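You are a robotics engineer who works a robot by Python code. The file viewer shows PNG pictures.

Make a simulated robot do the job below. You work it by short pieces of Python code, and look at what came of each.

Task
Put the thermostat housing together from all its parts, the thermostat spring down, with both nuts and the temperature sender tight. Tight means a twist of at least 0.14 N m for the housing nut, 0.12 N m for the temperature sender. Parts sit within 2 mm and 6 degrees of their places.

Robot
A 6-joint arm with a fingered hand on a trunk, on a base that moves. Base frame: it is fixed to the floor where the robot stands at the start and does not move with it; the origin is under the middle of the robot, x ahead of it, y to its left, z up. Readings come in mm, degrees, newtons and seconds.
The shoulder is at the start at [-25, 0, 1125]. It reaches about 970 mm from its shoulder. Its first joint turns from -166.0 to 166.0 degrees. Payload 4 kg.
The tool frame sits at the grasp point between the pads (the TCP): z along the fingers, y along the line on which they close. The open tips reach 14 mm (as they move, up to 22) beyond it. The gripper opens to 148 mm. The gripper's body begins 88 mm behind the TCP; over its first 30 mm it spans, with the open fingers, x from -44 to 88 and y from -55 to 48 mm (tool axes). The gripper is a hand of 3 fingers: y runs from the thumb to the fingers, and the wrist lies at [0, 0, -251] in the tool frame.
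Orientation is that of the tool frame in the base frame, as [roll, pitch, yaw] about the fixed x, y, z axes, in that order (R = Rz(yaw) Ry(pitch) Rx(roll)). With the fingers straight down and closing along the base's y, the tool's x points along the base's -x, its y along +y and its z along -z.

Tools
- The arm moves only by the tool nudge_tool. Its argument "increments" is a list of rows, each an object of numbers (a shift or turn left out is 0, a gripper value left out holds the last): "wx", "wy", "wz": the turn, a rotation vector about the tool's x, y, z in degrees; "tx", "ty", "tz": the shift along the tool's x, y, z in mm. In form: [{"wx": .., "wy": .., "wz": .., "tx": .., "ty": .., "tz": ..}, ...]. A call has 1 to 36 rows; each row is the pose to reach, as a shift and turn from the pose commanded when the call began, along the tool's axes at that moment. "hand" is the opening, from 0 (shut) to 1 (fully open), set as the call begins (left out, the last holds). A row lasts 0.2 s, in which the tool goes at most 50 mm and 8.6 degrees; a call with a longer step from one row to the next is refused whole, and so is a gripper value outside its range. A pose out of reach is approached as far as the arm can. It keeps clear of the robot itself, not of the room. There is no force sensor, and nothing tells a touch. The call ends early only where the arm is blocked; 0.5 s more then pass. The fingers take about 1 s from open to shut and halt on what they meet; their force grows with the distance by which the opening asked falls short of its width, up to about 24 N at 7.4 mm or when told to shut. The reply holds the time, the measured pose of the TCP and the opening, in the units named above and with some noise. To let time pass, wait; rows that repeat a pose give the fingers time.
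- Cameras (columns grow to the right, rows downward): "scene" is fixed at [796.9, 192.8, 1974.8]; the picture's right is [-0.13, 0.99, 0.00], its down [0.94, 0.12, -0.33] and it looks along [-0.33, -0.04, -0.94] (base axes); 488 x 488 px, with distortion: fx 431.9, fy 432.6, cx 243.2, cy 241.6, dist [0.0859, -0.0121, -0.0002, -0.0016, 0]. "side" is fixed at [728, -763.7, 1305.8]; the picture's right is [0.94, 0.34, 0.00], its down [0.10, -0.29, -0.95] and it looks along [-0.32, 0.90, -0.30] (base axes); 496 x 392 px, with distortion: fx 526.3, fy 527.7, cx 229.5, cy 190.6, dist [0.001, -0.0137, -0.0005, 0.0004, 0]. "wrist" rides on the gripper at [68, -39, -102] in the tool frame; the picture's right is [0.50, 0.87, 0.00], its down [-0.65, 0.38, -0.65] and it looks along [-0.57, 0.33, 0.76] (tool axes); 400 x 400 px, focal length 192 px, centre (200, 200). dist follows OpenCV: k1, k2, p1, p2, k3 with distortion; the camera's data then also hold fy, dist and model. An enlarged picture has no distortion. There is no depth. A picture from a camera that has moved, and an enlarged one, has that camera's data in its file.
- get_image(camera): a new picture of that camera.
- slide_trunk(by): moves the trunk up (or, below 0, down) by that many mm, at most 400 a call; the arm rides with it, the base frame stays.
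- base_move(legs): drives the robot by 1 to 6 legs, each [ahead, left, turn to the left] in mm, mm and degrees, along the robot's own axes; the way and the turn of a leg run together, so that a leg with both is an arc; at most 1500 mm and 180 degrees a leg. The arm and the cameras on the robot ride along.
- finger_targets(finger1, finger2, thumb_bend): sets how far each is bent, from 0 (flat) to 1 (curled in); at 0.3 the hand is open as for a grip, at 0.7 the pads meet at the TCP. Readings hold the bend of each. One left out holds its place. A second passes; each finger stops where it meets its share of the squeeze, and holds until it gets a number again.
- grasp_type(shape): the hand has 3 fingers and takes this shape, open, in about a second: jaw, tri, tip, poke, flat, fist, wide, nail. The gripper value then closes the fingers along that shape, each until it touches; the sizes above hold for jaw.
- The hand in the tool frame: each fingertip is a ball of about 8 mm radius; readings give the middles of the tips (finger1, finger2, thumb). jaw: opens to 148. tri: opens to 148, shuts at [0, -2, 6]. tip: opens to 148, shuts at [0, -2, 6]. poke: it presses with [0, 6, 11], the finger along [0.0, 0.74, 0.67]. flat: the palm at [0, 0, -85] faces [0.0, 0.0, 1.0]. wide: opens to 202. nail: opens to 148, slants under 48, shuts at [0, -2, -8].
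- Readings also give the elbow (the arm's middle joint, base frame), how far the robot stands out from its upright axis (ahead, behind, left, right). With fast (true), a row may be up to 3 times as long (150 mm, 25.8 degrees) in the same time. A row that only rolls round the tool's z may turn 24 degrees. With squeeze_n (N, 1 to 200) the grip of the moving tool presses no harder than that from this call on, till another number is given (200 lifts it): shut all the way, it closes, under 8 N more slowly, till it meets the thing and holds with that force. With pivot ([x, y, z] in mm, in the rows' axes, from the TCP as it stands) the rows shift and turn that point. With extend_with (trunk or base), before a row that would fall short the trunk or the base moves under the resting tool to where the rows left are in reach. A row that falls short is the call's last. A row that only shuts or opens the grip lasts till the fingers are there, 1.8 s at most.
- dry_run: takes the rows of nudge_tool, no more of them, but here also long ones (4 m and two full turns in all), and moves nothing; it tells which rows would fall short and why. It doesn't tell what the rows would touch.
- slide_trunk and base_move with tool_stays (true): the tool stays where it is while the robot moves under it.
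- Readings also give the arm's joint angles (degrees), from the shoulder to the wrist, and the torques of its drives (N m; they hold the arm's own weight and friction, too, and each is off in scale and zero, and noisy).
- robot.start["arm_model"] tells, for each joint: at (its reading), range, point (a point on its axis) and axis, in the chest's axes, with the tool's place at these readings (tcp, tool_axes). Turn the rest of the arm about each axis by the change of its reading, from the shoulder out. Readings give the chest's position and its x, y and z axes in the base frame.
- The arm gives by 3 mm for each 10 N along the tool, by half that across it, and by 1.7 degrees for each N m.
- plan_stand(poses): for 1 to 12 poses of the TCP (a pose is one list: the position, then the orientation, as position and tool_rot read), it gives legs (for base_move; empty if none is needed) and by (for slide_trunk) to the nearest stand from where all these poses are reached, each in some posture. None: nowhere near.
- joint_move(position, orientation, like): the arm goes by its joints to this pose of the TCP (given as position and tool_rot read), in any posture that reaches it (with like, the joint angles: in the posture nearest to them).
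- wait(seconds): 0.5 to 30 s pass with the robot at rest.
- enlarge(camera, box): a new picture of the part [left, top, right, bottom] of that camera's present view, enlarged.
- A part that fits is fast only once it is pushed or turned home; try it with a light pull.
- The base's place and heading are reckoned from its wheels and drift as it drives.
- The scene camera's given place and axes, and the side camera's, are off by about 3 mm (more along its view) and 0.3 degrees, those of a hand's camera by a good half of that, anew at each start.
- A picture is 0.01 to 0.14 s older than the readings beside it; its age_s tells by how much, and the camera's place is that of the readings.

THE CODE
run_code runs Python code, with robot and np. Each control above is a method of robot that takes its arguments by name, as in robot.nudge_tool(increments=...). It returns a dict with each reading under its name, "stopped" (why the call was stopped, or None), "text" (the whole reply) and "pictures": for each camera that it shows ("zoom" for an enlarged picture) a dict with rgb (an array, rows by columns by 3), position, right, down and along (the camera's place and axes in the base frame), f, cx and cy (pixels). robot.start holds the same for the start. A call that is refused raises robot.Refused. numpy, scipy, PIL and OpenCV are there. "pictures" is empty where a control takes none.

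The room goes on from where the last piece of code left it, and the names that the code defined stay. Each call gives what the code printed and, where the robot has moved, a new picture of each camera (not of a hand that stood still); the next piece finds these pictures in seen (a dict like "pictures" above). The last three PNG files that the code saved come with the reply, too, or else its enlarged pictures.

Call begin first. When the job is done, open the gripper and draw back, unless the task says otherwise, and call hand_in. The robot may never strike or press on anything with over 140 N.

Request:
begin()

```text
The code runs in /workdir/runs/start0.
time_s: 0.0
position: [300.0, -285.8, 1150.4]
tool_rot: [180.0, -0.1, 180.0]
opening: 147.7
shape: jaw
bend: [0.3, 0.3, 0.3]
fingertips: [[71.8, 40.3, 5.9], [-71.0, 40.9, 6.2], [-0.5, -82.4, 6.2]]
joint angles: [45.0, 3.4, 0.0, 102.2, 5.8, 69.1, -136.8]
joint torques: [0.78, -11.32, -0.27, -6.44, -0.06, 0.04, 0.02]
elbow: [69.6, -40.2, 1487.6]
trunk travel left (down, up): [-274.0, 42.0]
robot x, y, heading: [0.3, 1.8, -0.0]
stands out: [383.0, 278.0, 331.0, 376.0]
chest position: [-55.2, 0.6, 1129.3]
chest axes: [[0.9911, 0.0, -0.1328], [0.0, 1.0, 0.0], [0.1328, 0.0, 0.9911]]
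at 0 s; pictures: scene, wrist, side
```

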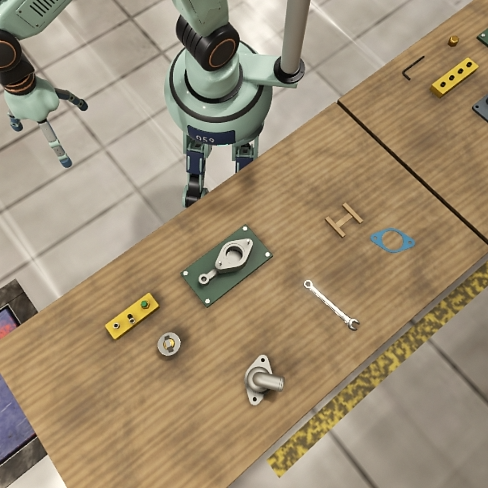

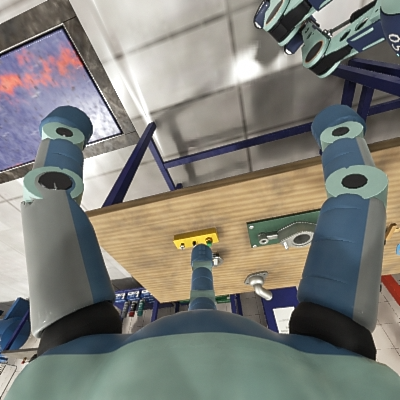

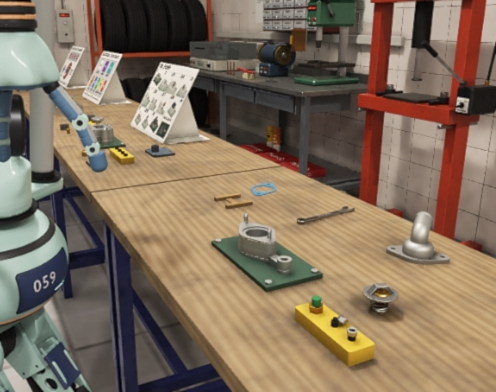

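```python
from PIL import Image
import json
print({k:v for k,v in robot.start.items() if k not in('pictures',)})
def save(p,name):
    Image.fromarray(np.asarray(p['rgb']).astype(np.uint8)).save(name)
r=robot.enlarge(camera='scene',box=[170,210,290,330]); z1=r['pictures']['zoom']; print({k:v for k,v in z1.items() if k!='rgb'}, z1['rgb'].shape); save(z1,'a.png')
r=robot.enlarge(camera='scene',box=[95,275,195,375]); z2=r['pictures']['zoom']; save(z2,'b.png')
r=robot.enlarge(camera='scene',box=[290,190,440,340]); z3=r['pictures']['zoom']; save(z3,'c.png')
```

```text
{'stopped': None, 'text': 'time_s: 0.0\nposition: [300.0, -285.8, 1150.4]\ntool_rot: [180.0, -0.1, 180.0]\nopening: 147.7\nshape: jaw\nbend: [0.3, 0.3, 0.3]\nfingertips: [[71.8, 40.3, 5.9], [-71.0, 40.9, 6.2], [-0.5, -82.4, 6.2]]\njoint angles: [45.0, 3.4, 0.0, 102.2, 5.8, 69.1, -136.8]\njoint torques: [0.78, -11.32, -0.27, -6.44, -0.06, 0.04, 0.02]\nelbow: [69.6, -40.2, 1487.6]\ntrunk travel left (down, up): [-274.0, 42.0]\nrobot x, y, heading: [0.3, 1.8, -0.0]\nstands out: [383.0, 278.0, 331.0, 376.0]\nchest position: [-55.2, 0.6, 1129.3]\nchest axes: [[0.9911, 0.0, -0.1328], [0.0, 1.0, 0.0], [0.1328, 0.0, 0.9911]]', 'time_s': 0.0, 'position': [300.0, -285.8, 1150.4], 'tool_rot': [180.0, -0.1, 180.0], 'opening': 147.7, 'shape': 'jaw', 'bend': [0.3, 0.3, 0.3], 'fingertips': [[71.8, 40.3, 5.9], [-71.0, 40.9, 6.2], [-0.5, -82.4, 6.2]], 'joint angles': [45.0, 3.4, 0.0, 102.2, 5.8, 69.1, -136.8], 'joint torques': [0.78, -11.32, -0.27, -6.44, -0.06, 0.04, 0.02], 'elbow': [69.6, -40.2, 1487.6], 'trunk travel left (down, up)': [-274.0, 42.0], 'robot x, y, heading': [0.3, 1.8, -0.0], 'stands out': [383.0, 278.0, 331.0, 376.0], 'chest position': [-55.2, 0.6, 1129.3], 'chest axes': [[0.9911, 0.0, -0.1328], [0.0, 1.0, 0.0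], [0.1328, 0.0, 0.9911]], 'arm_model': {'at': [44.99, 3.39, 0.0, 102.16, 5.79, 69.12, -136.82], 'range': [[-164.0, 164.0], [-84.0, 118.0], [0.0, 0.0], [2.0, 147.0], [-164.0, 164.0], [-115.0, 115.0], [-172.0, 172.0]], 'point': [[30.0, 0.0, -167.5], [30.0, 0.0, 0.0], [34.7, -4.7, 112.1], [72.5, -42.5, 371.5], [155.0, -125.0, 378.5], [315.1, -285.1, 315.5], [324.5, -285.1, 246.1]], 'axis': [[0.0, 0.0, -1.0], [0.707, 0.7072, 0.0], [0.0, 0.0, 0.0], [0.707, 0.7072, 0.0], [0.6813, -0.6812, -0.2681], [0.7226, 0.6845, 0.0971], [0.1332, 0.0, -0.9911]], 'slides': [False, False, False, False, False, False, False], 'tcp': [348.5, -285.1, 67.0], 'tool_axes': [[-0.9911, -0.0003, -0.1332], [-0.0003, 1.0, 0.0], [0.1332, 0.0, -0.9911]]}}
{'position': array([ 796.9,  192.8, 1974.8]), 'right': array([-0.129 ,  0.9916,  0.    ]), 'down': array([ 0.936 ,  0.1217, -0.3303]), 'along': array([-0.3276, -0.0426, -0.9439]), 'f': 1760.9, 'cx': 297.1, 'cy': 128.9, 'age_s': 0.044} (488, 488, 3)
at 0 s; pictures: a.png, b.png, c.png
```

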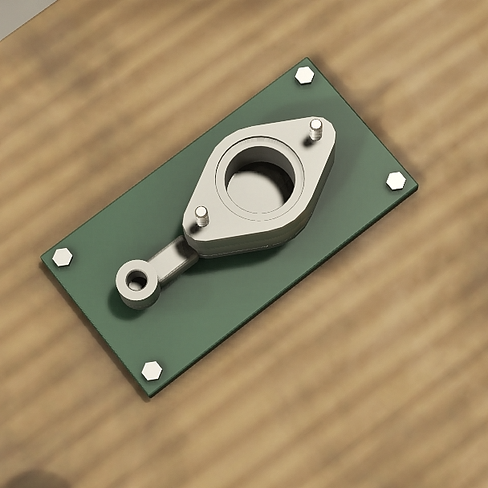

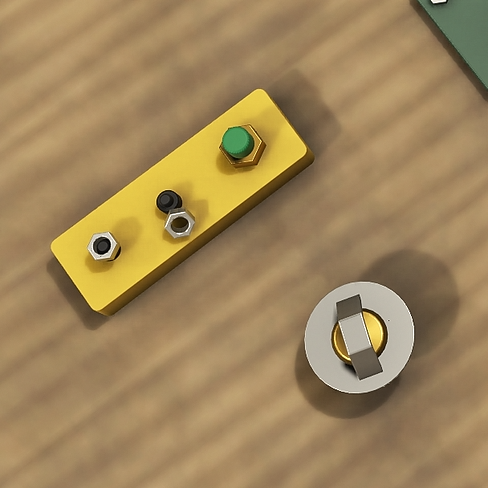

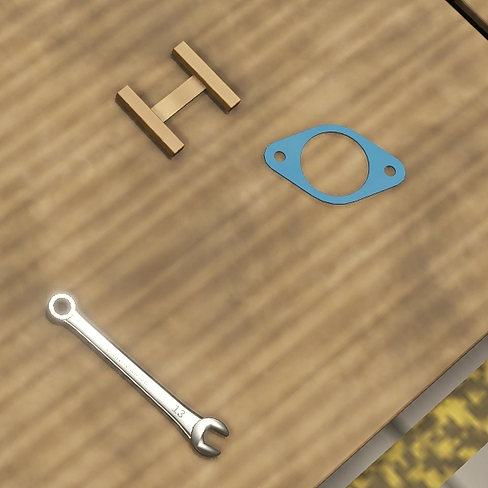

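```python
r=robot.enlarge(camera='side',box=[285,270,405,370]); s1=r['pictures']['zoom']; save(s1,'a.png')
r=robot.enlarge(camera='side',box=[205,195,330,300]); s2=r['pictures']['zoom']; save(s2,'b.png')
r=robot.enlarge(camera='side',box=[375,195,465,275]); s3=r['pictures']['zoom']; save(s3,'c.png')
for s in (s1,s2,s3): print({k:v for k,v in s.items() if k!='rgb'}, s['rgb'].shape)
```

```text
{'position': array([ 728. , -763.7, 1305.8]), 'right': array([0.9406, 0.3395, 0.    ]), 'down': array([ 0.1033, -0.2862, -0.9526]), 'along': array([-0.3234,  0.896 , -0.3042]), 'f': 2045.1, 'cx': -201.0, 'cy': -308.0, 'age_s': 0.034} (388, 496, 3)
{'position': array([ 728. , -763.7, 1305.8]), 'right': array([0.9406, 0.3395, 0.    ]), 'down': array([ 0.1033, -0.2862, -0.9526]), 'along': array([-0.3234,  0.896 , -0.3042]), 'f': 1949.2, 'cx': 107.1, 'cy': -16.4, 'age_s': 0.034} (388, 496, 3)
{'position': array([ 728. , -763.7, 1305.8]), 'right': array([0.9406, 0.3395, 0.    ]), 'down': array([ 0.1033, -0.2862, -0.9526]), 'along': array([-0.3234,  0.896 , -0.3042]), 'f': 2557.5, 'cx': -677.7, 'cy': -21.5, 'age_s': 0.034} (388, 496, 3)
at 0 s; pictures: a.png, b.png, c.png
```

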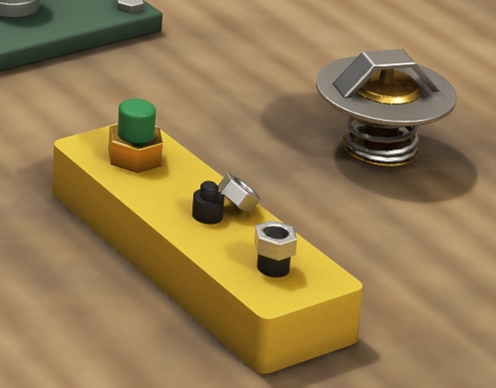

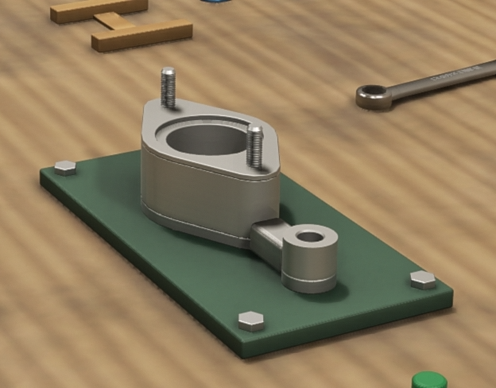

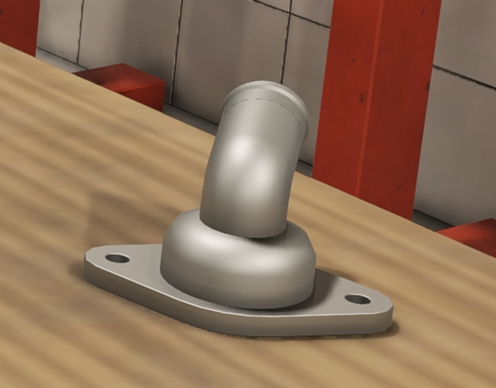

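```python
r=robot.enlarge(camera='side',box=[205,165,295,225]); s4=r['pictures']['zoom']; save(s4,'a.png')
r=robot.enlarge(camera='scene',box=[223,340,303,420]); z4=r['pictures']['zoom']; save(z4,'b.png')
r=robot.enlarge(camera='side',box=[285,185,375,245]); s5=r['pictures']['zoom']; save(s5,'c.png')
```

```text
at 0 s; pictures: a.png, b.png, c.png
```

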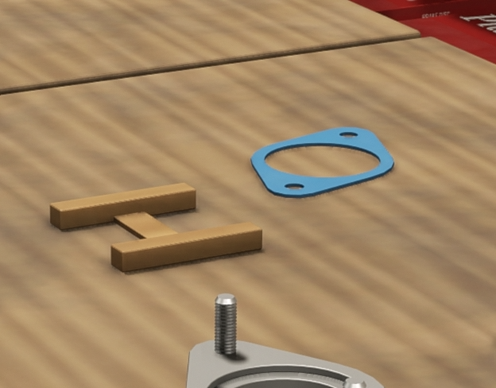

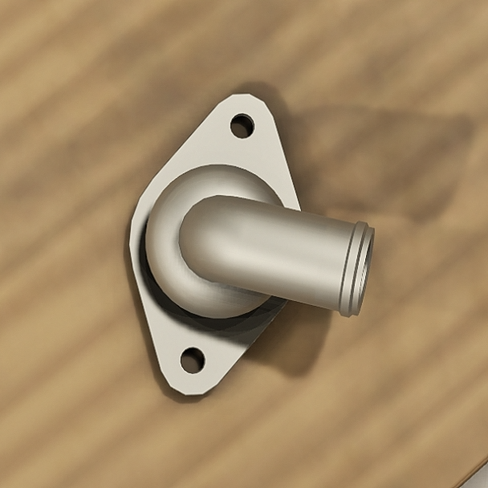

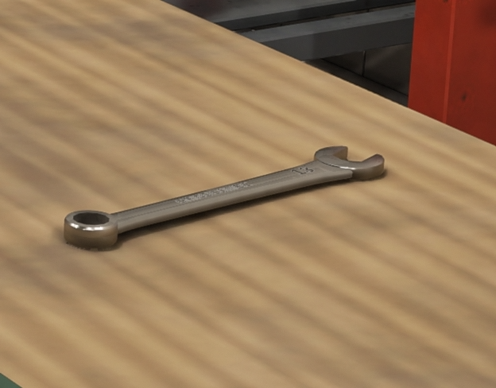

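```python
from scipy.spatial.transform import Rotation as Rot
import cv2
np.set_printoptions(precision=1,suppress=True,linewidth=160)
def ray(p,u,v):
    d=np.array(p['right'])*(u-p['cx'])/p['f']+np.array(p['down'])*(v-p['cy'])/p.get('fy',p['f'])+np.array(p['along'])
    return np.array(p['position'],float), d/np.linalg.norm(d)
def tri(*obs):
    A=np.zeros((3,3));b=np.zeros(3);rs=[]
    for p,u,v in obs:
        o,d=ray(p,u,v);M=np.eye(3)-np.outer(d,d);A+=M;b+=M@o;rs.append((o,M))
    X=np.linalg.solve(A,b)
    return X,[round(float(np.linalg.norm(M@(X-o))),2) for o,M in rs]
def onz(p,u,v,z):
    o,d=ray(p,u,v);return o+d*(z-o[2])/d[2]
def proj(p,X):
    X=np.array(X,float)-np.array(p['position']);
    z=X@np.array(p['along'])
    return np.stack([p['cx']+p['f']*(X@np.array(p['right']))/z,p['cy']+p['f']*(X@np.array(p['down']))/z],-1)
for n,o in dict(studA=[(z1,315.5,124.5),(s2,168,70)],studB=[(z1,201,212),(s2,255,128)],sh=[(z1,137,280),(s2,310,236)],
  b1=[(z1,304,75),(s2,65,165)],b3=[(z1,62,257),(s2,251,317)],b4=[(z1,152,371),(s2,423,276)],
  sender=[(z2,236,140),(s1,137,106)],peg=[(z2,167,200),(s1,209,186)],nut2=[(z2,180,224),(s1,239,191)],nut1=[(z2,103,246),(s1,276,233)],
  th=[(z2,355,332),(s1,386,57)],h1=[(z4,242,125),(s3,117,258)],h2=[(z4,193,360),(s3,357,298)],
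  g1=[(z3,279,156),(s4,294,186)],g2=[(z3,390,171),(s4,348,134)],wr=[(z3,61,305),(s5,91,219)]).items():
    print(n,*tri(*o))
```

```text
studA [433.  156.8 948.2] [3.12, 3.12]
studB [498.   94.9 947.8] [3.01, 3.01]
sh [536.1  58.6 912. ] [3.21, 3.21]
b1 [379.8 142.9 891.8] [3.19, 3.19]
b3 [522.6   6.5 892.6] [3.32, 3.32]
b4 [587.6  74.8 892.4] [3.22, 3.22]
sender [618.1 -75.  922.5] [3.38, 3.38]
peg [ 650.5 -105.4  912.4] [3.38, 3.38]
nut2 [660.6 -97.7 907.9] [3.61, 3.61]
nut1 [ 677.3 -131.3  914.4] [3.26, 3.26]
th [702.8   1.3 920.6] [3.24, 3.24]
h1 [710.7 229.7 887.5] [2.97, 2.97]
h2 [800.2 221.1 887.9] [3.09, 3.09]
g1 [357.7 492.  879.3] [2.75, 2.75]
g2 [358.7 582.9 878.9] [3.0, 3.0]
wr [508.9 323.  887.2] [2.5, 2.5]
at 0 s; pictures: none, as the robot has not moved
```

```python
sc=robot.start['pictures']['scene']; print({k:v for k,v in sc.items() if k!='rgb'})
wr=robot.start['pictures']['wrist']; print({k:v for k,v in wr.items() if k!='rgb'})
for uv in [(0,345),(185,208),(338,101)]: print(onz(sc,*uv,877))
P=[[755,225,920,180,0,180],[358,537,882,180,0,180],[677,-131,910,180,0,180],[703,1,915,180,0,180],[465,126,950,180,0,180],[755,225,1020,180,0,180],[677,-131,1020,180,0,180]]
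print(robot.plan_stand(poses=P)['text'])
for p in P: print(p, robot.plan_stand(poses=[p])['text'])
```

```text
{'position': array([ 796.9,  192.8, 1974.8]), 'right': array([-0.1,  1. ,  0. ]), 'down': array([ 0.9,  0.1, -0.3]), 'along': array([-0.3, -0. , -0.9]), 'f': 431.9, 'cx': 243.2, 'cy': 241.6, 'fy': 432.6, 'dist': array([ 0.1, -0. , -0. , -0. ,  0. ]), 'model': 'radial', 'age_s': 0.044}
{'position': array([ 231.4, -324. , 1250.8]), 'right': array([-0.5,  0.9, -0. ]), 'down': array([0.7, 0.4, 0.7]), 'along': array([ 0.6,  0.3, -0.8]), 'f': 192.5, 'cx': 200.0, 'cy': 200.0, 'age_s': 0.021}
[ 763.4 -421.   877. ]
[339.1 -29.2 877. ]
[-69.4 370.6 877. ]
legs: [[225.0, -75.0, 0.0], [0.0, 0.0, 15.0]]
by: 0.0
[755, 225, 920, 180, 0, 180] legs: [[300.0, -150.0, 0.0], [0.0, 0.0, 15.0]]
by: 0.0
[358, 537, 882, 180, 0, 180] legs: [[75.0, 75.0, 0.0], [0.0, 0.0, 15.0]]
by: -100.0
[677, -131, 910, 180, 0, 180] legs: [[150.0, -75.0, 0.0]]
by: 0.0
[703, 1, 915, 180, 0, 180] legs: [[150.0, -75.0, 0.0]]
by: 0.0
[465, 126, 950, 180, 0, 180] legs: []
by: 0.0
[755, 225, 1020, 180, 0, 180] legs: [[300.0, -150.0, 0.0], [0.0, 0.0, 15.0]]
by: 0.0
[677, -131, 1020, 180, 0, 180] legs: [[150.0, -75.0, 0.0]]
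by: 0.0
at 0 s; pictures: scene, wrist, side
```

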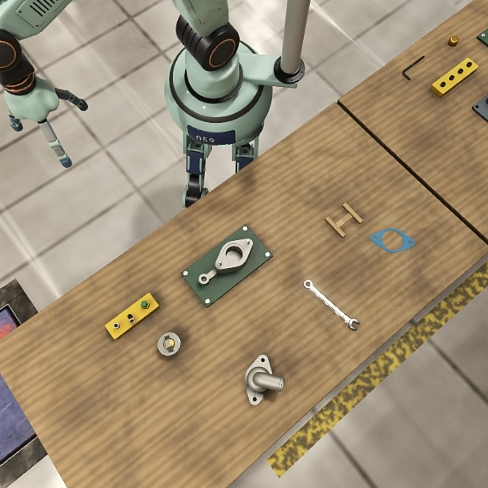

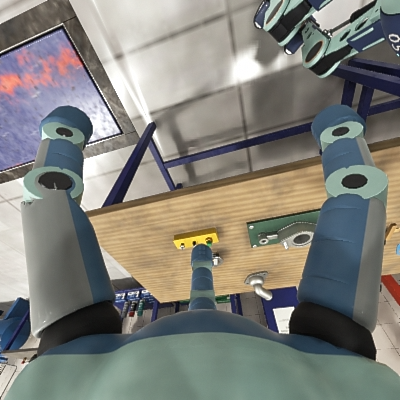

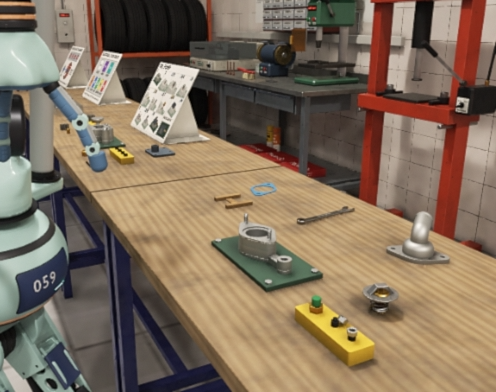

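```python
r=robot.enlarge(camera='scene',box=[110,0,350,240]); zz=r['pictures']['zoom']; save(zz,'a.png')
r=robot.enlarge(camera='side',box=[0,140,280,392]); ss=r['pictures']['zoom']; save(ss,'b.png')
r=robot.enlarge(camera='wrist',box=[160,0,400,240]); ww=r['pictures']['zoom']; save(ww,'c.png')
```

```text
at 0 s; pictures: a.png, b.png, c.png
```

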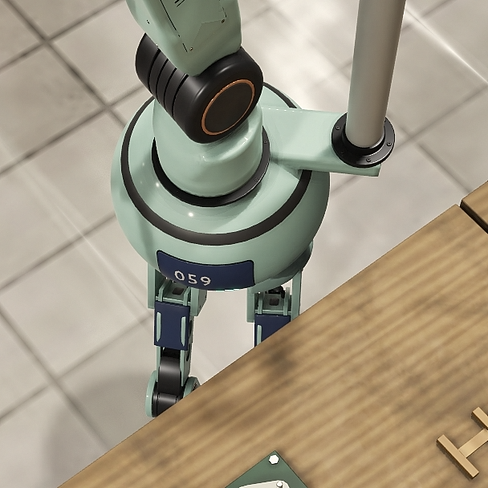

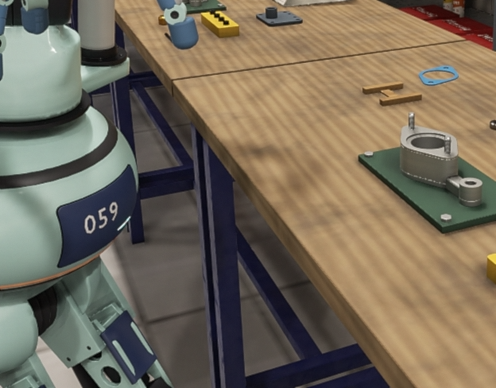

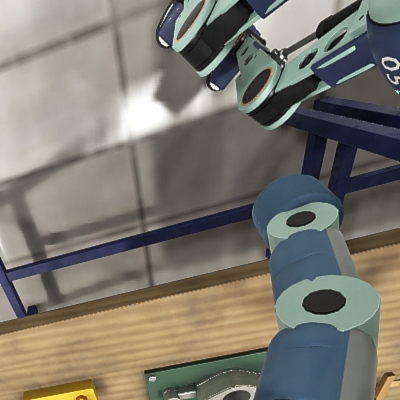

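```python
r=robot.base_move(legs=[[0,0,45.5],[0,-290,0]]); print(r['text'])
```

```text
time_s: 5.2
position: [608.3, -197.1, 1149.1]
tool_rot: [179.9, 0.0, -135.7]
opening: 147.7
shape: jaw
bend: [0.3, 0.3, 0.3]
fingertips: [[71.8, 40.3, 5.9], [-71.0, 40.9, 6.2], [-0.5, -82.4, 6.2]]
joint angles: [45.0, 3.4, 0.0, 102.2, 5.8, 69.1, -136.8]
joint torques: [0.57, -11.51, -0.14, -6.33, -0.19, -0.04, 0.07]
elbow: [273.0, -186.9, 1487.3]
trunk travel left (down, up): [-274.0, 42.0]
robot x, y, heading: [195.6, -201.0, 44.4]
stands out: [383.0, 278.0, 333.0, 375.0]
chest position: [157.5, -240.5, 1129.1]
chest axes: [[0.7094, 0.6922, -0.1328], [-0.6984, 0.7157, -0.0008], [0.0945, 0.0933, 0.9911]]
at 5 s; pictures: scene, wrist, side
```

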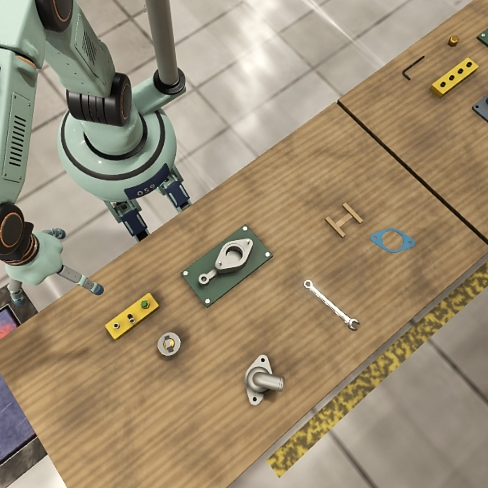

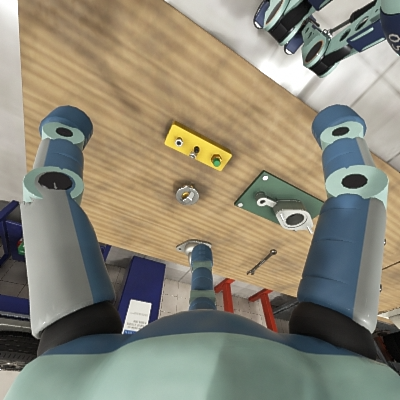

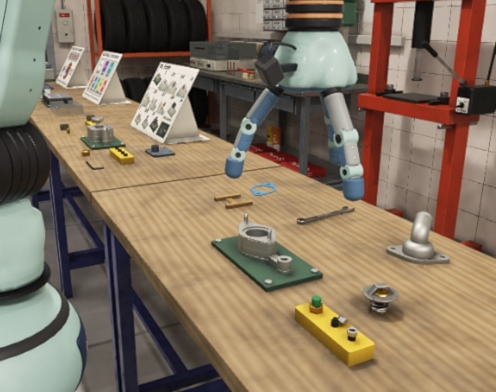

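```python
r=robot.base_move(legs=[[80,0,0]]); print(r['text'])
for p in [[755,225,920,180,0,180],[358,537,882,180,0,180],[755,225,1020,180,0,180],[677,-131,1020,180,0,180],[465,126,1050,180,0,180]]: print(p, robot.plan_stand(poses=[p])['text'])
```

```text
time_s: 6.6
position: [666.3, -142.3, 1148.5]
tool_rot: [180.0, 0.1, -135.5]
opening: 147.7
shape: jaw
bend: [0.3, 0.3, 0.3]
fingertips: [[71.8, 40.3, 5.9], [-71.0, 40.9, 6.2], [-0.5, -82.4, 6.2]]
joint angles: [45.0, 3.4, 0.0, 102.2, 5.8, 69.1, -136.8]
joint torques: [0.51, -11.22, -0.13, -6.15, -0.14, 0.03, 0.08]
elbow: [331.3, -131.5, 1486.2]
trunk travel left (down, up): [-275.0, 42.0]
robot x, y, heading: [249.7, -149.1, 44.2]
stands out: [384.0, 278.0, 331.0, 376.0]
chest position: [214.2, -185.6, 1128.7]
chest axes: [[0.7087, 0.6927, -0.1334], [-0.699, 0.7151, 0.0], [0.0954, 0.0933, 0.9911]]
[755, 225, 920, 180, 0, 180] legs: [[150.0, 0.0, 0.0]]
by: -200.0
[358, 537, 882, 180, 0, 180] legs: [[75.0, 225.0, 0.0]]
by: -100.0
[755, 225, 1020, 180, 0, 180] legs: [[225.0, 0.0, 0.0], [0.0, 0.0, 15.0]]
by: -200.0
[677, -131, 1020, 180, 0, 180] legs: []
by: 0.0
[465, 126, 1050, 180, 0, 180] legs: []
by: 0.0
at 7 s; pictures: scene, wrist, side
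```

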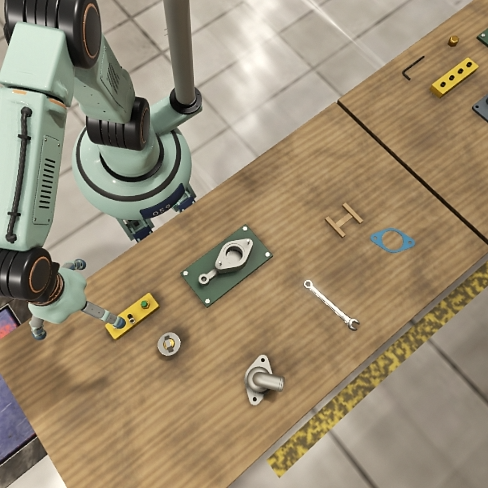

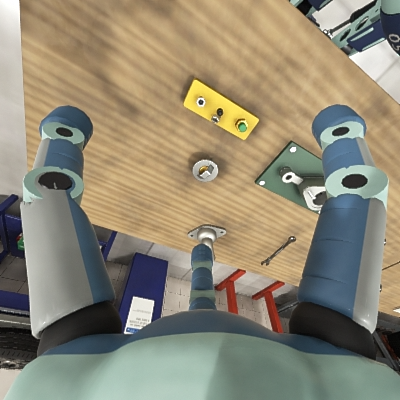

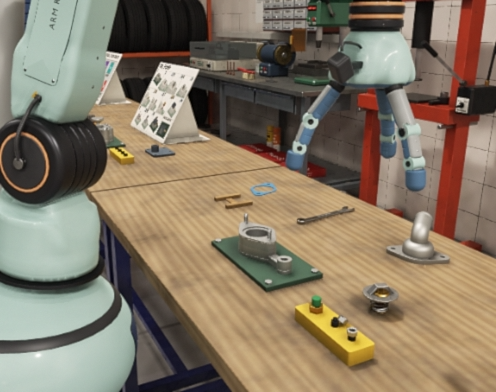

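```python
S={}
def Rm(rpy): return Rot.from_euler('xyz',rpy,degrees=True).as_matrix()
def Rz(a): return Rot.from_euler('z',a,degrees=True).as_matrix()
def Rdown(phi):
    # phi: heading (deg) of tool y axis (thumb -> fingers) in the base frame, tool z down
    y=np.array([np.cos(np.radians(phi)),np.sin(np.radians(phi)),0]); z=np.array([0,0,-1.]); return np.stack([np.cross(y,z),y,z],1)
def phi_of(R): return float(np.degrees(np.arctan2(R[1,1],R[0,1])))
def upd(r):
    S['r']=r; S['pm']=np.array(r['position'],float); S['Rm']=Rm(r['tool_rot']); return r
def sync(n=3):
    ps=[];Rs=[]
    for i in range(n):
        r=upd(robot.wait(seconds=0.5)); ps.append(S['pm']);Rs.append(S['Rm'])
    S['p']=np.mean(ps,0); S['R']=Rot.from_matrix(Rs).mean().as_matrix()
def meas(n=3):
    ps=[];Rs=[]
    for i in range(n):
        r=upd(robot.wait(seconds=0.5)); ps.append(S['pm']);Rs.append(S['Rm'])
    return np.mean(ps,0),Rot.from_matrix(Rs).mean().as_matrix()
def row(p,R):
    t=S['R'].T@(np.array(p)-S['p']); w=np.degrees(Rot.from_matrix(S['R'].T@R).as_rotvec())
    return dict(tx=float(t[0]),ty=float(t[1]),tz=float(t[2]),wx=float(w[0]),wy=float(w[1]),wz=float(w[2]))
def interp(p0,R0,p1,R1,step=30,astep=7):
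    w=Rot.from_matrix(R0.T@R1).as_rotvec()
    n=max(1,int(np.ceil(max(np.linalg.norm(p1-p0)/step,np.degrees(np.linalg.norm(w))/astep))))
    return [(p0+(p1-p0)*k/n,R0@Rot.from_rotvec(w*k/n).as_matrix()) for k in range(1,n+1)]
def run(poses,**kw):
    r=None
    for i in range(0,len(poses),36):
        ch=poses[i:i+36]
        r=upd(robot.nudge_tool(increments=[row(*q) for q in ch],**kw)); kw.pop('hand',None)
        if r['stopped']:
            print('STOPPED',r['stopped']); S['p']=S['pm'].copy(); S['R']=S['Rm'].copy(); raise RuntimeError(r['text'])
        S['p'],S['R']=np.array(ch[-1][0],float),ch[-1][1]
    return r
def go(p=None,R=None,step=30,astep=7,**kw):
    p=S['p'] if p is None else np.array(p,float); R=S['R'] if R is None else R
    return run(interp(S['p'],S['R'],p,R,step,astep),**kw)
def rel(d,**kw): return go(S['p']+np.array(d,float),**kw)
def hand(h,n=3,**kw): return run([(S['p'],S['R'])]*n,hand=float(h),**kw)
def dry(p,R):
    return robot.dry_run(increments=[row(p,R)])['text']
def st():
    r=S['r']; e=np.degrees(Rot.from_matrix(S['Rm']@S['R'].T).as_rotvec())
    print('pos',S['pm'],'err',S['pm']-S['p'],'rerr',e,'phi %.1f'%phi_of(S['Rm']),'open',r['opening'],'tips',r['fingertips'],'q',r['joint angles'])
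sync(5); st(); print(S['p'],phi_of(S['R']))
for p in [[755,225,920],[755,225,1000],[735,205,920],[703,1,915],[465,126,950],[358,537,882]]:
    print(p,dry(p,Rdown(134)))
```

```text
pos [ 666.  -142.6 1148.6] err [0. 0. 0.] rerr [ 0.  0. -0.] phi 134.5 open 147.7 tips [[71.8, 40.3, 5.9], [-71.0, 40.9, 6.2], [-0.5, -82.4, 6.2]] q [45.0, 3.4, 0.0, 102.2, 5.8, 69.1, -136.8]
[ 666.  -142.6 1148.6] 134.50000000000003
[755, 225, 920] every row is in reach
fingertips at the last pose, as now bent (base frame): [[676.0, 205.0, 914.0], [778.0, 303.0, 914.0], [812.0, 165.0, 914.0]]
[755, 225, 1000] every row is in reach
fingertips at the last pose, as now bent (base frame): [[676.0, 205.0, 994.0], [778.0, 303.0, 994.0], [812.0, 165.0, 994.0]]
[735, 205, 920] every row is in reach
fingertips at the last pose, as now bent (base frame): [[656.0, 185.0, 914.0], [758.0, 283.0, 914.0], [792.0, 145.0, 914.0]]
[703, 1, 915] every row is in reach
fingertips at the last pose, as now bent (base frame): [[623.0, -19.0, 909.0], [726.0, 79.0, 909.0], [760.0, -59.0, 909.0]]
[465, 126, 950] every row is in reach
fingertips at the last pose, as now bent (base frame): [[386.0, 107.0, 945.0], [488.0, 205.0, 944.0], [522.0, 67.0, 944.0]]
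[358, 537, 882] every row is in reach
fingertips at the last pose, as now bent (base frame): [[280.0, 518.0, 876.0], [382.0, 616.0, 876.0], [416.0, 478.0, 876.0]]
at 9 s; pictures: scene, wrist, side
```

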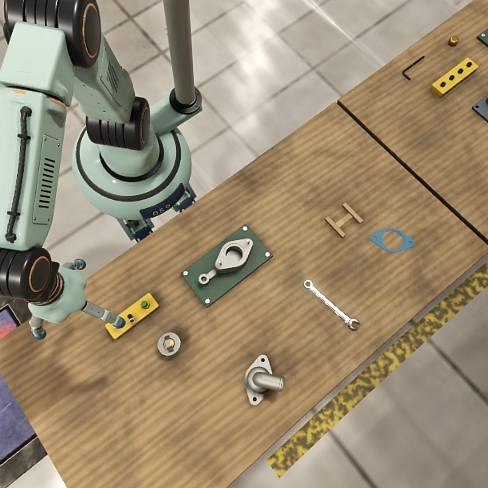

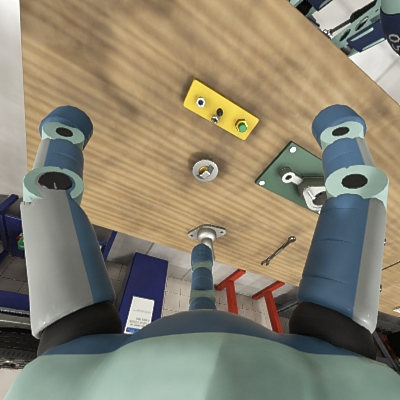

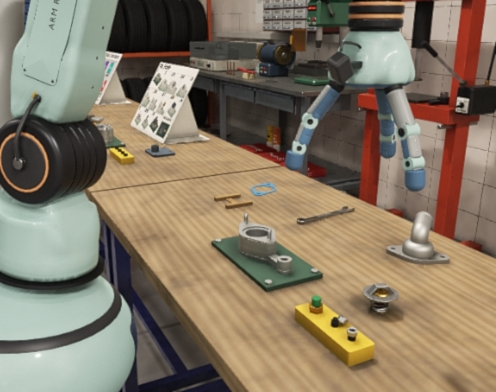

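```python
ims=[]
HT={}
for sh in ['jaw','tri','tip','nail']:
    r=upd(robot.grasp_type(shape=sh)); print(sh)
    for h in [0.6,0.45,0.35,0.3,0.25,0.2,0.15,0.1,0.05,0.0]:
        r=hand(h,n=4); print(h,r['opening'],r['bend'],r['fingertips']); HT[sh,h]=(r['opening'],r['fingertips'])
        if h in (0.15,):
            a=robot.enlarge(camera='side',box=[300,40,460,200])['pictures']['zoom']['rgb']; b=robot.get_image(camera='wrist')['pictures']['wrist']['rgb']
            ims.append(np.hstack([cv2.resize(a,(506,400)),b]))
Image.fromarray(np.vstack(ims[:2])).save('a.png');Image.fromarray(np.vstack(ims[2:])).save('b.png')
```

```text
jaw
0.6 89.2 [0.46, 0.46, 0.46] [[45.4, 26.1, 5.8], [-44.7, 25.7, 5.8], [0.3, -53.3, 6.4]]
0.45 64.8 [0.52, 0.52, 0.53] [[35.1, 20.5, 6.3], [-34.7, 19.9, 5.5], [0.4, -40.8, 6.1]]
0.35 52.3 [0.56, 0.56, 0.56] [[28.8, 16.9, 6.4], [-28.6, 17.2, 5.6], [-0.1, -34.7, 6.6]]
0.3 42.6 [0.58, 0.58, 0.58] [[26.3, 15.1, 5.7], [-26.3, 15.0, 6.0], [0.0, -30.3, 6.3]]
0.25 35.4 [0.6, 0.6, 0.61] [[23.7, 13.4, 6.3], [-22.6, 13.1, 6.0], [-0.2, -25.8, 5.5]]
0.2 28.2 [0.62, 0.62, 0.63] [[18.6, 11.0, 6.1], [-20.0, 11.0, 5.7], [-0.1, -22.7, 6.1]]
0.15 21.5 [0.64, 0.64, 0.64] [[16.1, 9.4, 6.5], [-15.5, 9.0, 6.6], [-0.4, -18.6, 6.0]]
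0.1 15.4 [0.66, 0.66, 0.66] [[14.4, 6.1, 5.6], [-14.0, 7.5, 6.4], [-0.3, -15.2, 5.3]]
0.05 6.6 [0.68, 0.68, 0.68] [[10.0, 6.6, 6.1], [-9.7, 5.1, 6.1], [0.2, -11.2, 6.3]]
0.0 0.0 [0.71, 0.71, 0.7] [[5.0, 3.2, 5.4], [-5.0, 3.6, 4.7], [-0.1, -4.4, 5.3]]
tri
0.6 89.0 [0.46, 0.46, 0.46] [[45.8, 25.9, 5.9], [-45.3, 25.8, 5.7], [-1.1, -53.5, 5.9]]
0.45 66.4 [0.52, 0.52, 0.52] [[36.8, 20.1, 6.8], [-35.7, 20.0, 5.5], [0.1, -40.7, 5.4]]
0.35 52.5 [0.56, 0.56, 0.56] [[28.7, 17.4, 6.3], [-29.3, 17.0, 5.9], [0.4, -34.3, 6.1]]
0.3 44.0 [0.58, 0.58, 0.58] [[25.4, 14.9, 6.3], [-26.4, 15.0, 5.7], [0.1, -29.9, 6.1]]
0.25 37.6 [0.6, 0.6, 0.6] [[22.7, 13.9, 5.6], [-23.2, 12.5, 5.3], [-0.4, -26.1, 5.9]]
0.2 29.1 [0.62, 0.62, 0.62] [[19.4, 10.6, 6.3], [-19.8, 10.7, 6.3], [-0.3, -23.0, 5.8]]
0.15 20.8 [0.64, 0.64, 0.64] [[16.0, 8.6, 5.9], [-16.0, 9.8, 5.7], [0.2, -19.1, 5.9]]
0.1 15.4 [0.66, 0.66, 0.66] [[13.2, 8.0, 5.6], [-12.6, 7.9, 6.4], [0.0, -16.2, 6.6]]
0.05 7.5 [0.68, 0.68, 0.68] [[9.8, 5.7, 5.7], [-9.7, 5.8, 5.4], [-0.2, -11.9, 6.7]]
0.0 0.0 [0.71, 0.71, 0.7] [[4.7, 3.4, 4.7], [-4.9, 3.6, 4.9], [0.6, -6.6, 4.8]]
tip
0.6 89.0 [0.46, 0.46, 0.46] [[44.8, 25.9, 6.1], [-44.6, 25.9, 5.9], [0.1, -51.6, 5.5]]
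0.45 66.0 [0.52, 0.52, 0.52] [[35.6, 20.3, 5.8], [-35.8, 19.9, 5.6], [-0.7, -40.9, 6.8]]
0.35 52.7 [0.56, 0.57, 0.56] [[29.0, 16.8, 5.0], [-28.8, 17.3, 5.2], [0.2, -33.8, 6.3]]
0.3 43.6 [0.58, 0.58, 0.58] [[26.6, 14.9, 6.2], [-26.1, 15.1, 5.2], [0.7, -29.7, 5.8]]
0.25 36.2 [0.6, 0.6, 0.6] [[22.2, 12.9, 6.8], [-22.7, 13.1, 5.9], [-0.3, -26.3, 6.3]]
0.2 30.7 [0.62, 0.62, 0.62] [[20.1, 11.1, 6.8], [-18.8, 11.1, 4.9], [0.1, -23.3, 6.2]]
0.15 22.1 [0.64, 0.64, 0.64] [[15.8, 8.9, 5.6], [-15.8, 8.7, 5.6], [0.1, -18.8, 5.3]]
0.1 15.1 [0.66, 0.66, 0.66] [[13.1, 6.5, 5.6], [-13.1, 7.3, 5.9], [-0.6, -14.2, 6.2]]
0.05 8.3 [0.69, 0.69, 0.68] [[9.3, 4.7, 5.6], [-9.7, 6.0, 5.0], [-0.3, -11.9, 5.5]]
0.0 0.0 [0.71, 0.71, 0.7] [[4.7, 3.5, 5.5], [-5.1, 3.9, 4.6], [-1.0, -5.2, 4.8]]
nail
0.6 88.9 [0.46, 0.46, 0.46] [[45.4, 26.0, 6.1], [-45.0, 25.5, 5.1], [-0.5, -53.5, 6.1]]
0.45 66.6 [0.53, 0.53, 0.48] [[35.1, 19.9, 3.2], [-35.1, 20.2, 3.1], [0.2, -41.4, 2.5]]
0.35 50.7 [0.59, 0.59, 0.44] [[29.3, 15.6, -5.8], [-29.4, 15.8, -6.1], [-0.1, -34.1, -5.6]]
0.3 41.9 [0.62, 0.62, 0.51] [[25.7, 14.7, -8.0], [-25.5, 14.8, -8.1], [-0.4, -30.8, -8.3]]
0.25 36.2 [0.65, 0.64, 0.53] [[23.1, 12.7, -8.5], [-23.8, 12.7, -8.6], [-0.2, -27.5, -8.7]]
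0.2 28.5 [0.67, 0.67, 0.55] [[20.5, 10.5, -7.9], [-19.2, 11.5, -8.2], [0.1, -23.2, -8.1]]
0.15 21.0 [0.7, 0.7, 0.57] [[15.3, 8.8, -7.8], [-16.4, 9.6, -8.5], [-0.1, -19.0, -7.5]]
0.1 14.2 [0.71, 0.72, 0.59] [[13.5, 7.7, -8.0], [-12.8, 7.6, -7.7], [0.2, -16.0, -8.8]]
0.05 6.6 [0.73, 0.73, 0.62] [[10.3, 5.6, -7.1], [-10.1, 6.0, -8.4], [0.3, -10.9, -7.5]]
0.0 0.0 [0.75, 0.75, 0.83] [[5.1, 4.3, -7.8], [-4.9, 3.6, -8.5], [-0.2, -4.9, -8.3]]
at 73 s; pictures: scene, wrist, side, a.png, b.png
```

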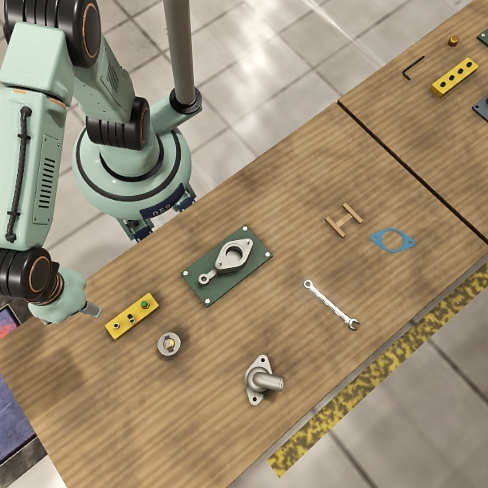

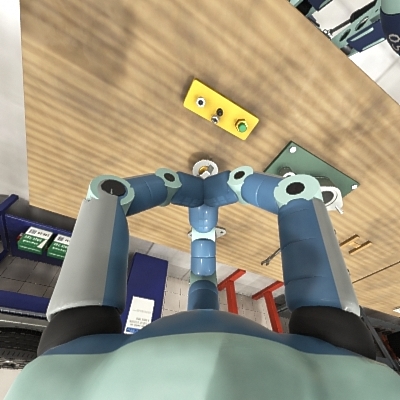

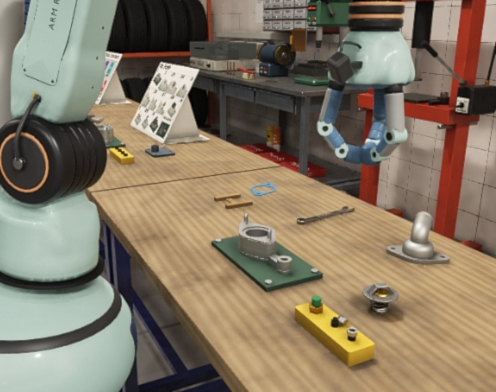

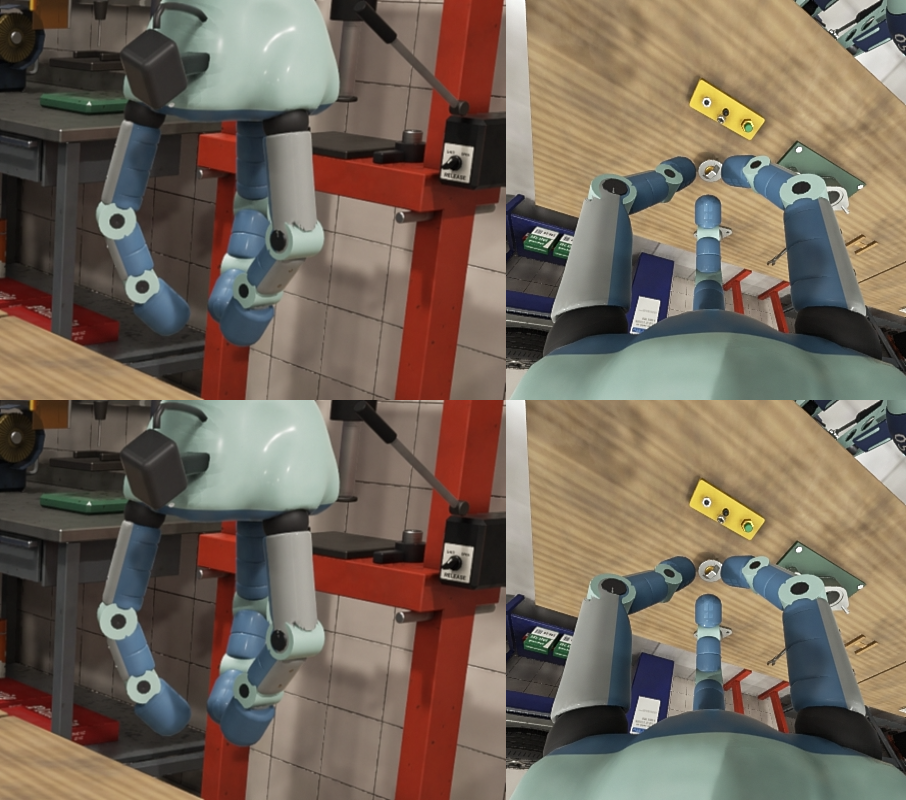

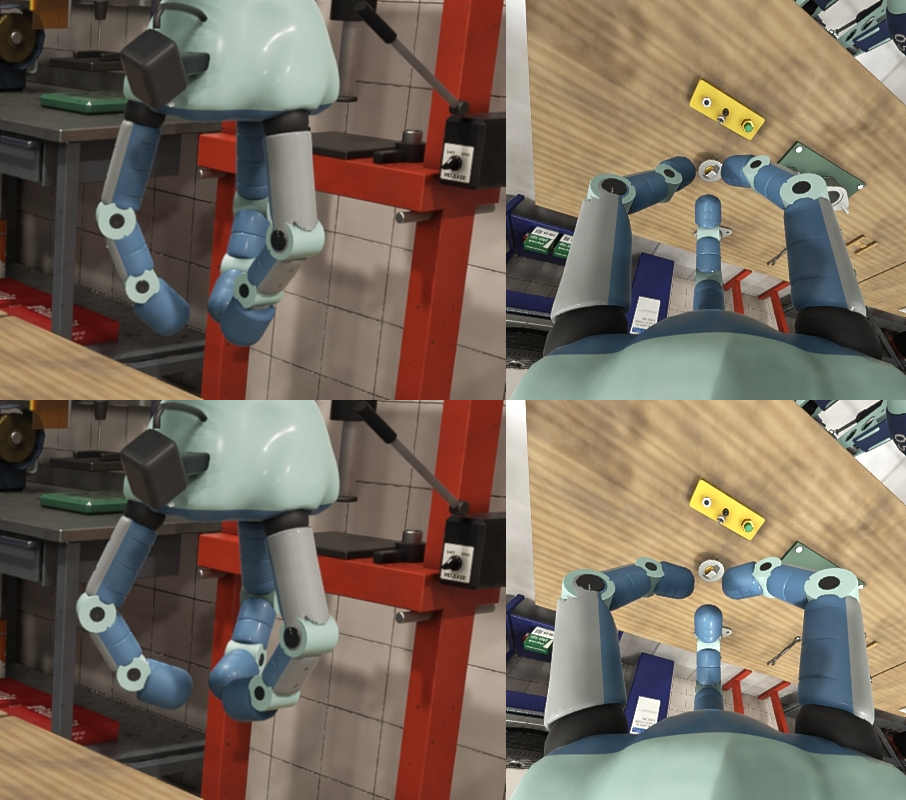

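```python
S['phi']=134.5
def gp(p=None,phi=None,step=30,astep=7,**kw):
    p=S['p'].copy() if p is None else np.array(p,float); phi=S['phi'] if phi is None else phi
    R0=S['R']; p0=S['p'].copy(); f0=S['phi']
    E=Rot.from_matrix(R0@Rdown(f0).T).as_rotvec()
    n=max(1,int(np.ceil(max(np.linalg.norm(p-p0)/step,(abs(phi-f0)+np.degrees(np.linalg.norm(E)))/astep))))
    ps=[(p0+(p-p0)*k/n,Rot.from_rotvec(E*(1-k/n)).as_matrix()@Rdown(f0+(phi-f0)*k/n)) for k in range(1,n+1)]
    m=max(1,min(36,int(150/max(1e-6,abs(phi-f0)/n))))
    r=None
    for i in range(0,n,m):
        try: r=run(ps[i:i+m],**kw)
        except RuntimeError:
            S['phi']=f0+((phi_of(S['R'])-f0+180)%360-180); raise
        kw.pop('hand',None); S['phi']=f0+(phi-f0)*min(n,i+m)/n
    return r
W0=dict(f=192.5,cx=200.,cy=200.)
def wcam():
    return robot.get_image(camera='wrist')['pictures']['wrist']
def zoomat(cam,X,half,raw=None):
    if cam=='wrist':
        p=raw if raw is not None else wcam(); W,H=400,400
    else:
        p=robot.start['pictures'][cam]; W,H=(488,488) if cam=='scene' else (496,392)
    u,v=proj(p,X); hy=half*H/W
    u=min(max(u,half),W-half); v=min(max(v,hy),H-hy)
    r=robot.enlarge(camera=cam,box=[int(round(u-half)),int(round(v-hy)),int(round(u+half)),int(round(v+hy))])
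    z=dict(r['pictures']['zoom']); z['cam']=cam; z['tp']=S['pm'].copy(); z['tR']=S['Rm'].copy(); return z
def mont(ims,name,nc=3,size=None):
    ims=[np.asarray(i['rgb'] if isinstance(i,dict) else i) for i in ims]
    if size: ims=[cv2.resize(i,(size,int(i.shape[0]*size/i.shape[1])),interpolation=cv2.INTER_CUBIC) for i in ims]
    h=max(i.shape[0] for i in ims); w=max(i.shape[1] for i in ims); nr=-(-len(ims)//nc)
    M=np.zeros((nr*h,nc*w,3),np.uint8)
    for k,i in enumerate(ims): M[k//nc*h:k//nc*h+i.shape[0],k%nc*w:k%nc*w+i.shape[1]]=i
    Image.fromarray(M).save(name)
upd(robot.grasp_type(shape='jaw'))
gp([465,126,1100],134.5); st()
gp([465,126,1010]); st()
CAL=[]
for ph in [200,140,80,20,-40,-100]:
    gp(phi=ph); meas(2); st()
    w=wcam()
    CAL.append(dict(full=w,z=zoomat('wrist',[465,126,930],55,w),tp=S['pm'].copy(),tR=S['Rm'].copy()))
mont([c['z'] for c in CAL],'a.png'); mont([c['full'] for c in CAL],'b.png')
```

```text
pos [ 465.7  125.7 1099.3] err [ 0.7 -0.3 -0.7] rerr [-0.2 -0.1  0. ] phi 134.5 open 147.3 tips [[71.1, 40.1, 5.9], [-70.5, 41.2, 6.0], [-0.3, -81.6, 7.6]] q [-8.1, -4.6, 0.0, 118.2, -1.5, 58.9, -81.2]
pos [ 465.3  124.5 1008.8] err [ 0.3 -1.5 -1.2] rerr [-0.  -0.  -0.1] phi 134.4 open 147.3 tips [[71.1, 40.1, 5.9], [-70.5, 41.2, 6.0], [-0.3, -81.6, 7.6]] q [-7.6, 3.2, 0.0, 126.0, -1.5, 43.3, -81.4]
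pos [ 465.9  125.5 1010.2] err [ 0.9 -0.5  0.2] rerr [-0.1  0.1 -0.2] phi -160.2 open 147.3 tips [[71.1, 40.1, 5.9], [-70.5, 41.2, 6.0], [-0.3, -81.6, 7.6]] q [-7.7, 3.2, 0.0, 125.8, -1.6, 43.6, -146.6]
pos [ 465.   124.9 1011.9] err [ 0.  -1.1  1.9] rerr [ 0.1  0.1 -0.1] phi 139.9 open 147.3 tips [[71.1, 40.1, 5.9], [-70.5, 41.2, 6.0], [-0.3, -81.6, 7.6]] q [-7.8, 3.0, 0.0, 125.8, -1.4, 43.6, -86.9]
pos [ 465.2  127.2 1010.2] err [0.2 1.2 0.2] rerr [-0.  -0.1 -0.1] phi 79.9 open 147.3 tips [[71.1, 40.1, 5.9], [-70.5, 41.2, 6.0], [-0.3, -81.6, 7.6]] q [-7.8, 3.2, 0.0, 125.8, -1.6, 43.4, -26.7]
pos [ 465.5  126.3 1009.9] err [ 0.5  0.3 -0.1] rerr [-0.1 -0.  -0.2] phi 19.8 open 147.3 tips [[71.1, 40.1, 5.9], [-70.5, 41.2, 6.0], [-0.3, -81.6, 7.6]] q [-7.8, 3.2, 0.0, 125.6, -1.6, 43.9, 33.5]
pos [ 466.6  127.1 1010.6] err [1.6 1.1 0.6] rerr [-0.1 -0.   0. ] phi -40.0 open 147.3 tips [[71.1, 40.1, 5.9], [-70.5, 41.2, 6.0], [-0.3, -81.6, 7.6]] q [-7.8, 3.3, 0.0, 125.6, -1.7, 43.7, 93.3]
pos [ 465.2  126.  1010. ] err [0.2 0.  0. ] rerr [-0.1  0.2 -0.1] phi -100.1 open 147.3 tips [[71.1, 40.1, 5.9], [-70.5, 41.2, 6.0], [-0.3, -81.6, 7.6]] q [-7.6, 3.2, 0.0, 125.7, -1.2, 43.7, 152.9]
at 97 s; pictures: scene, wrist, side, a.png, b.png
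```

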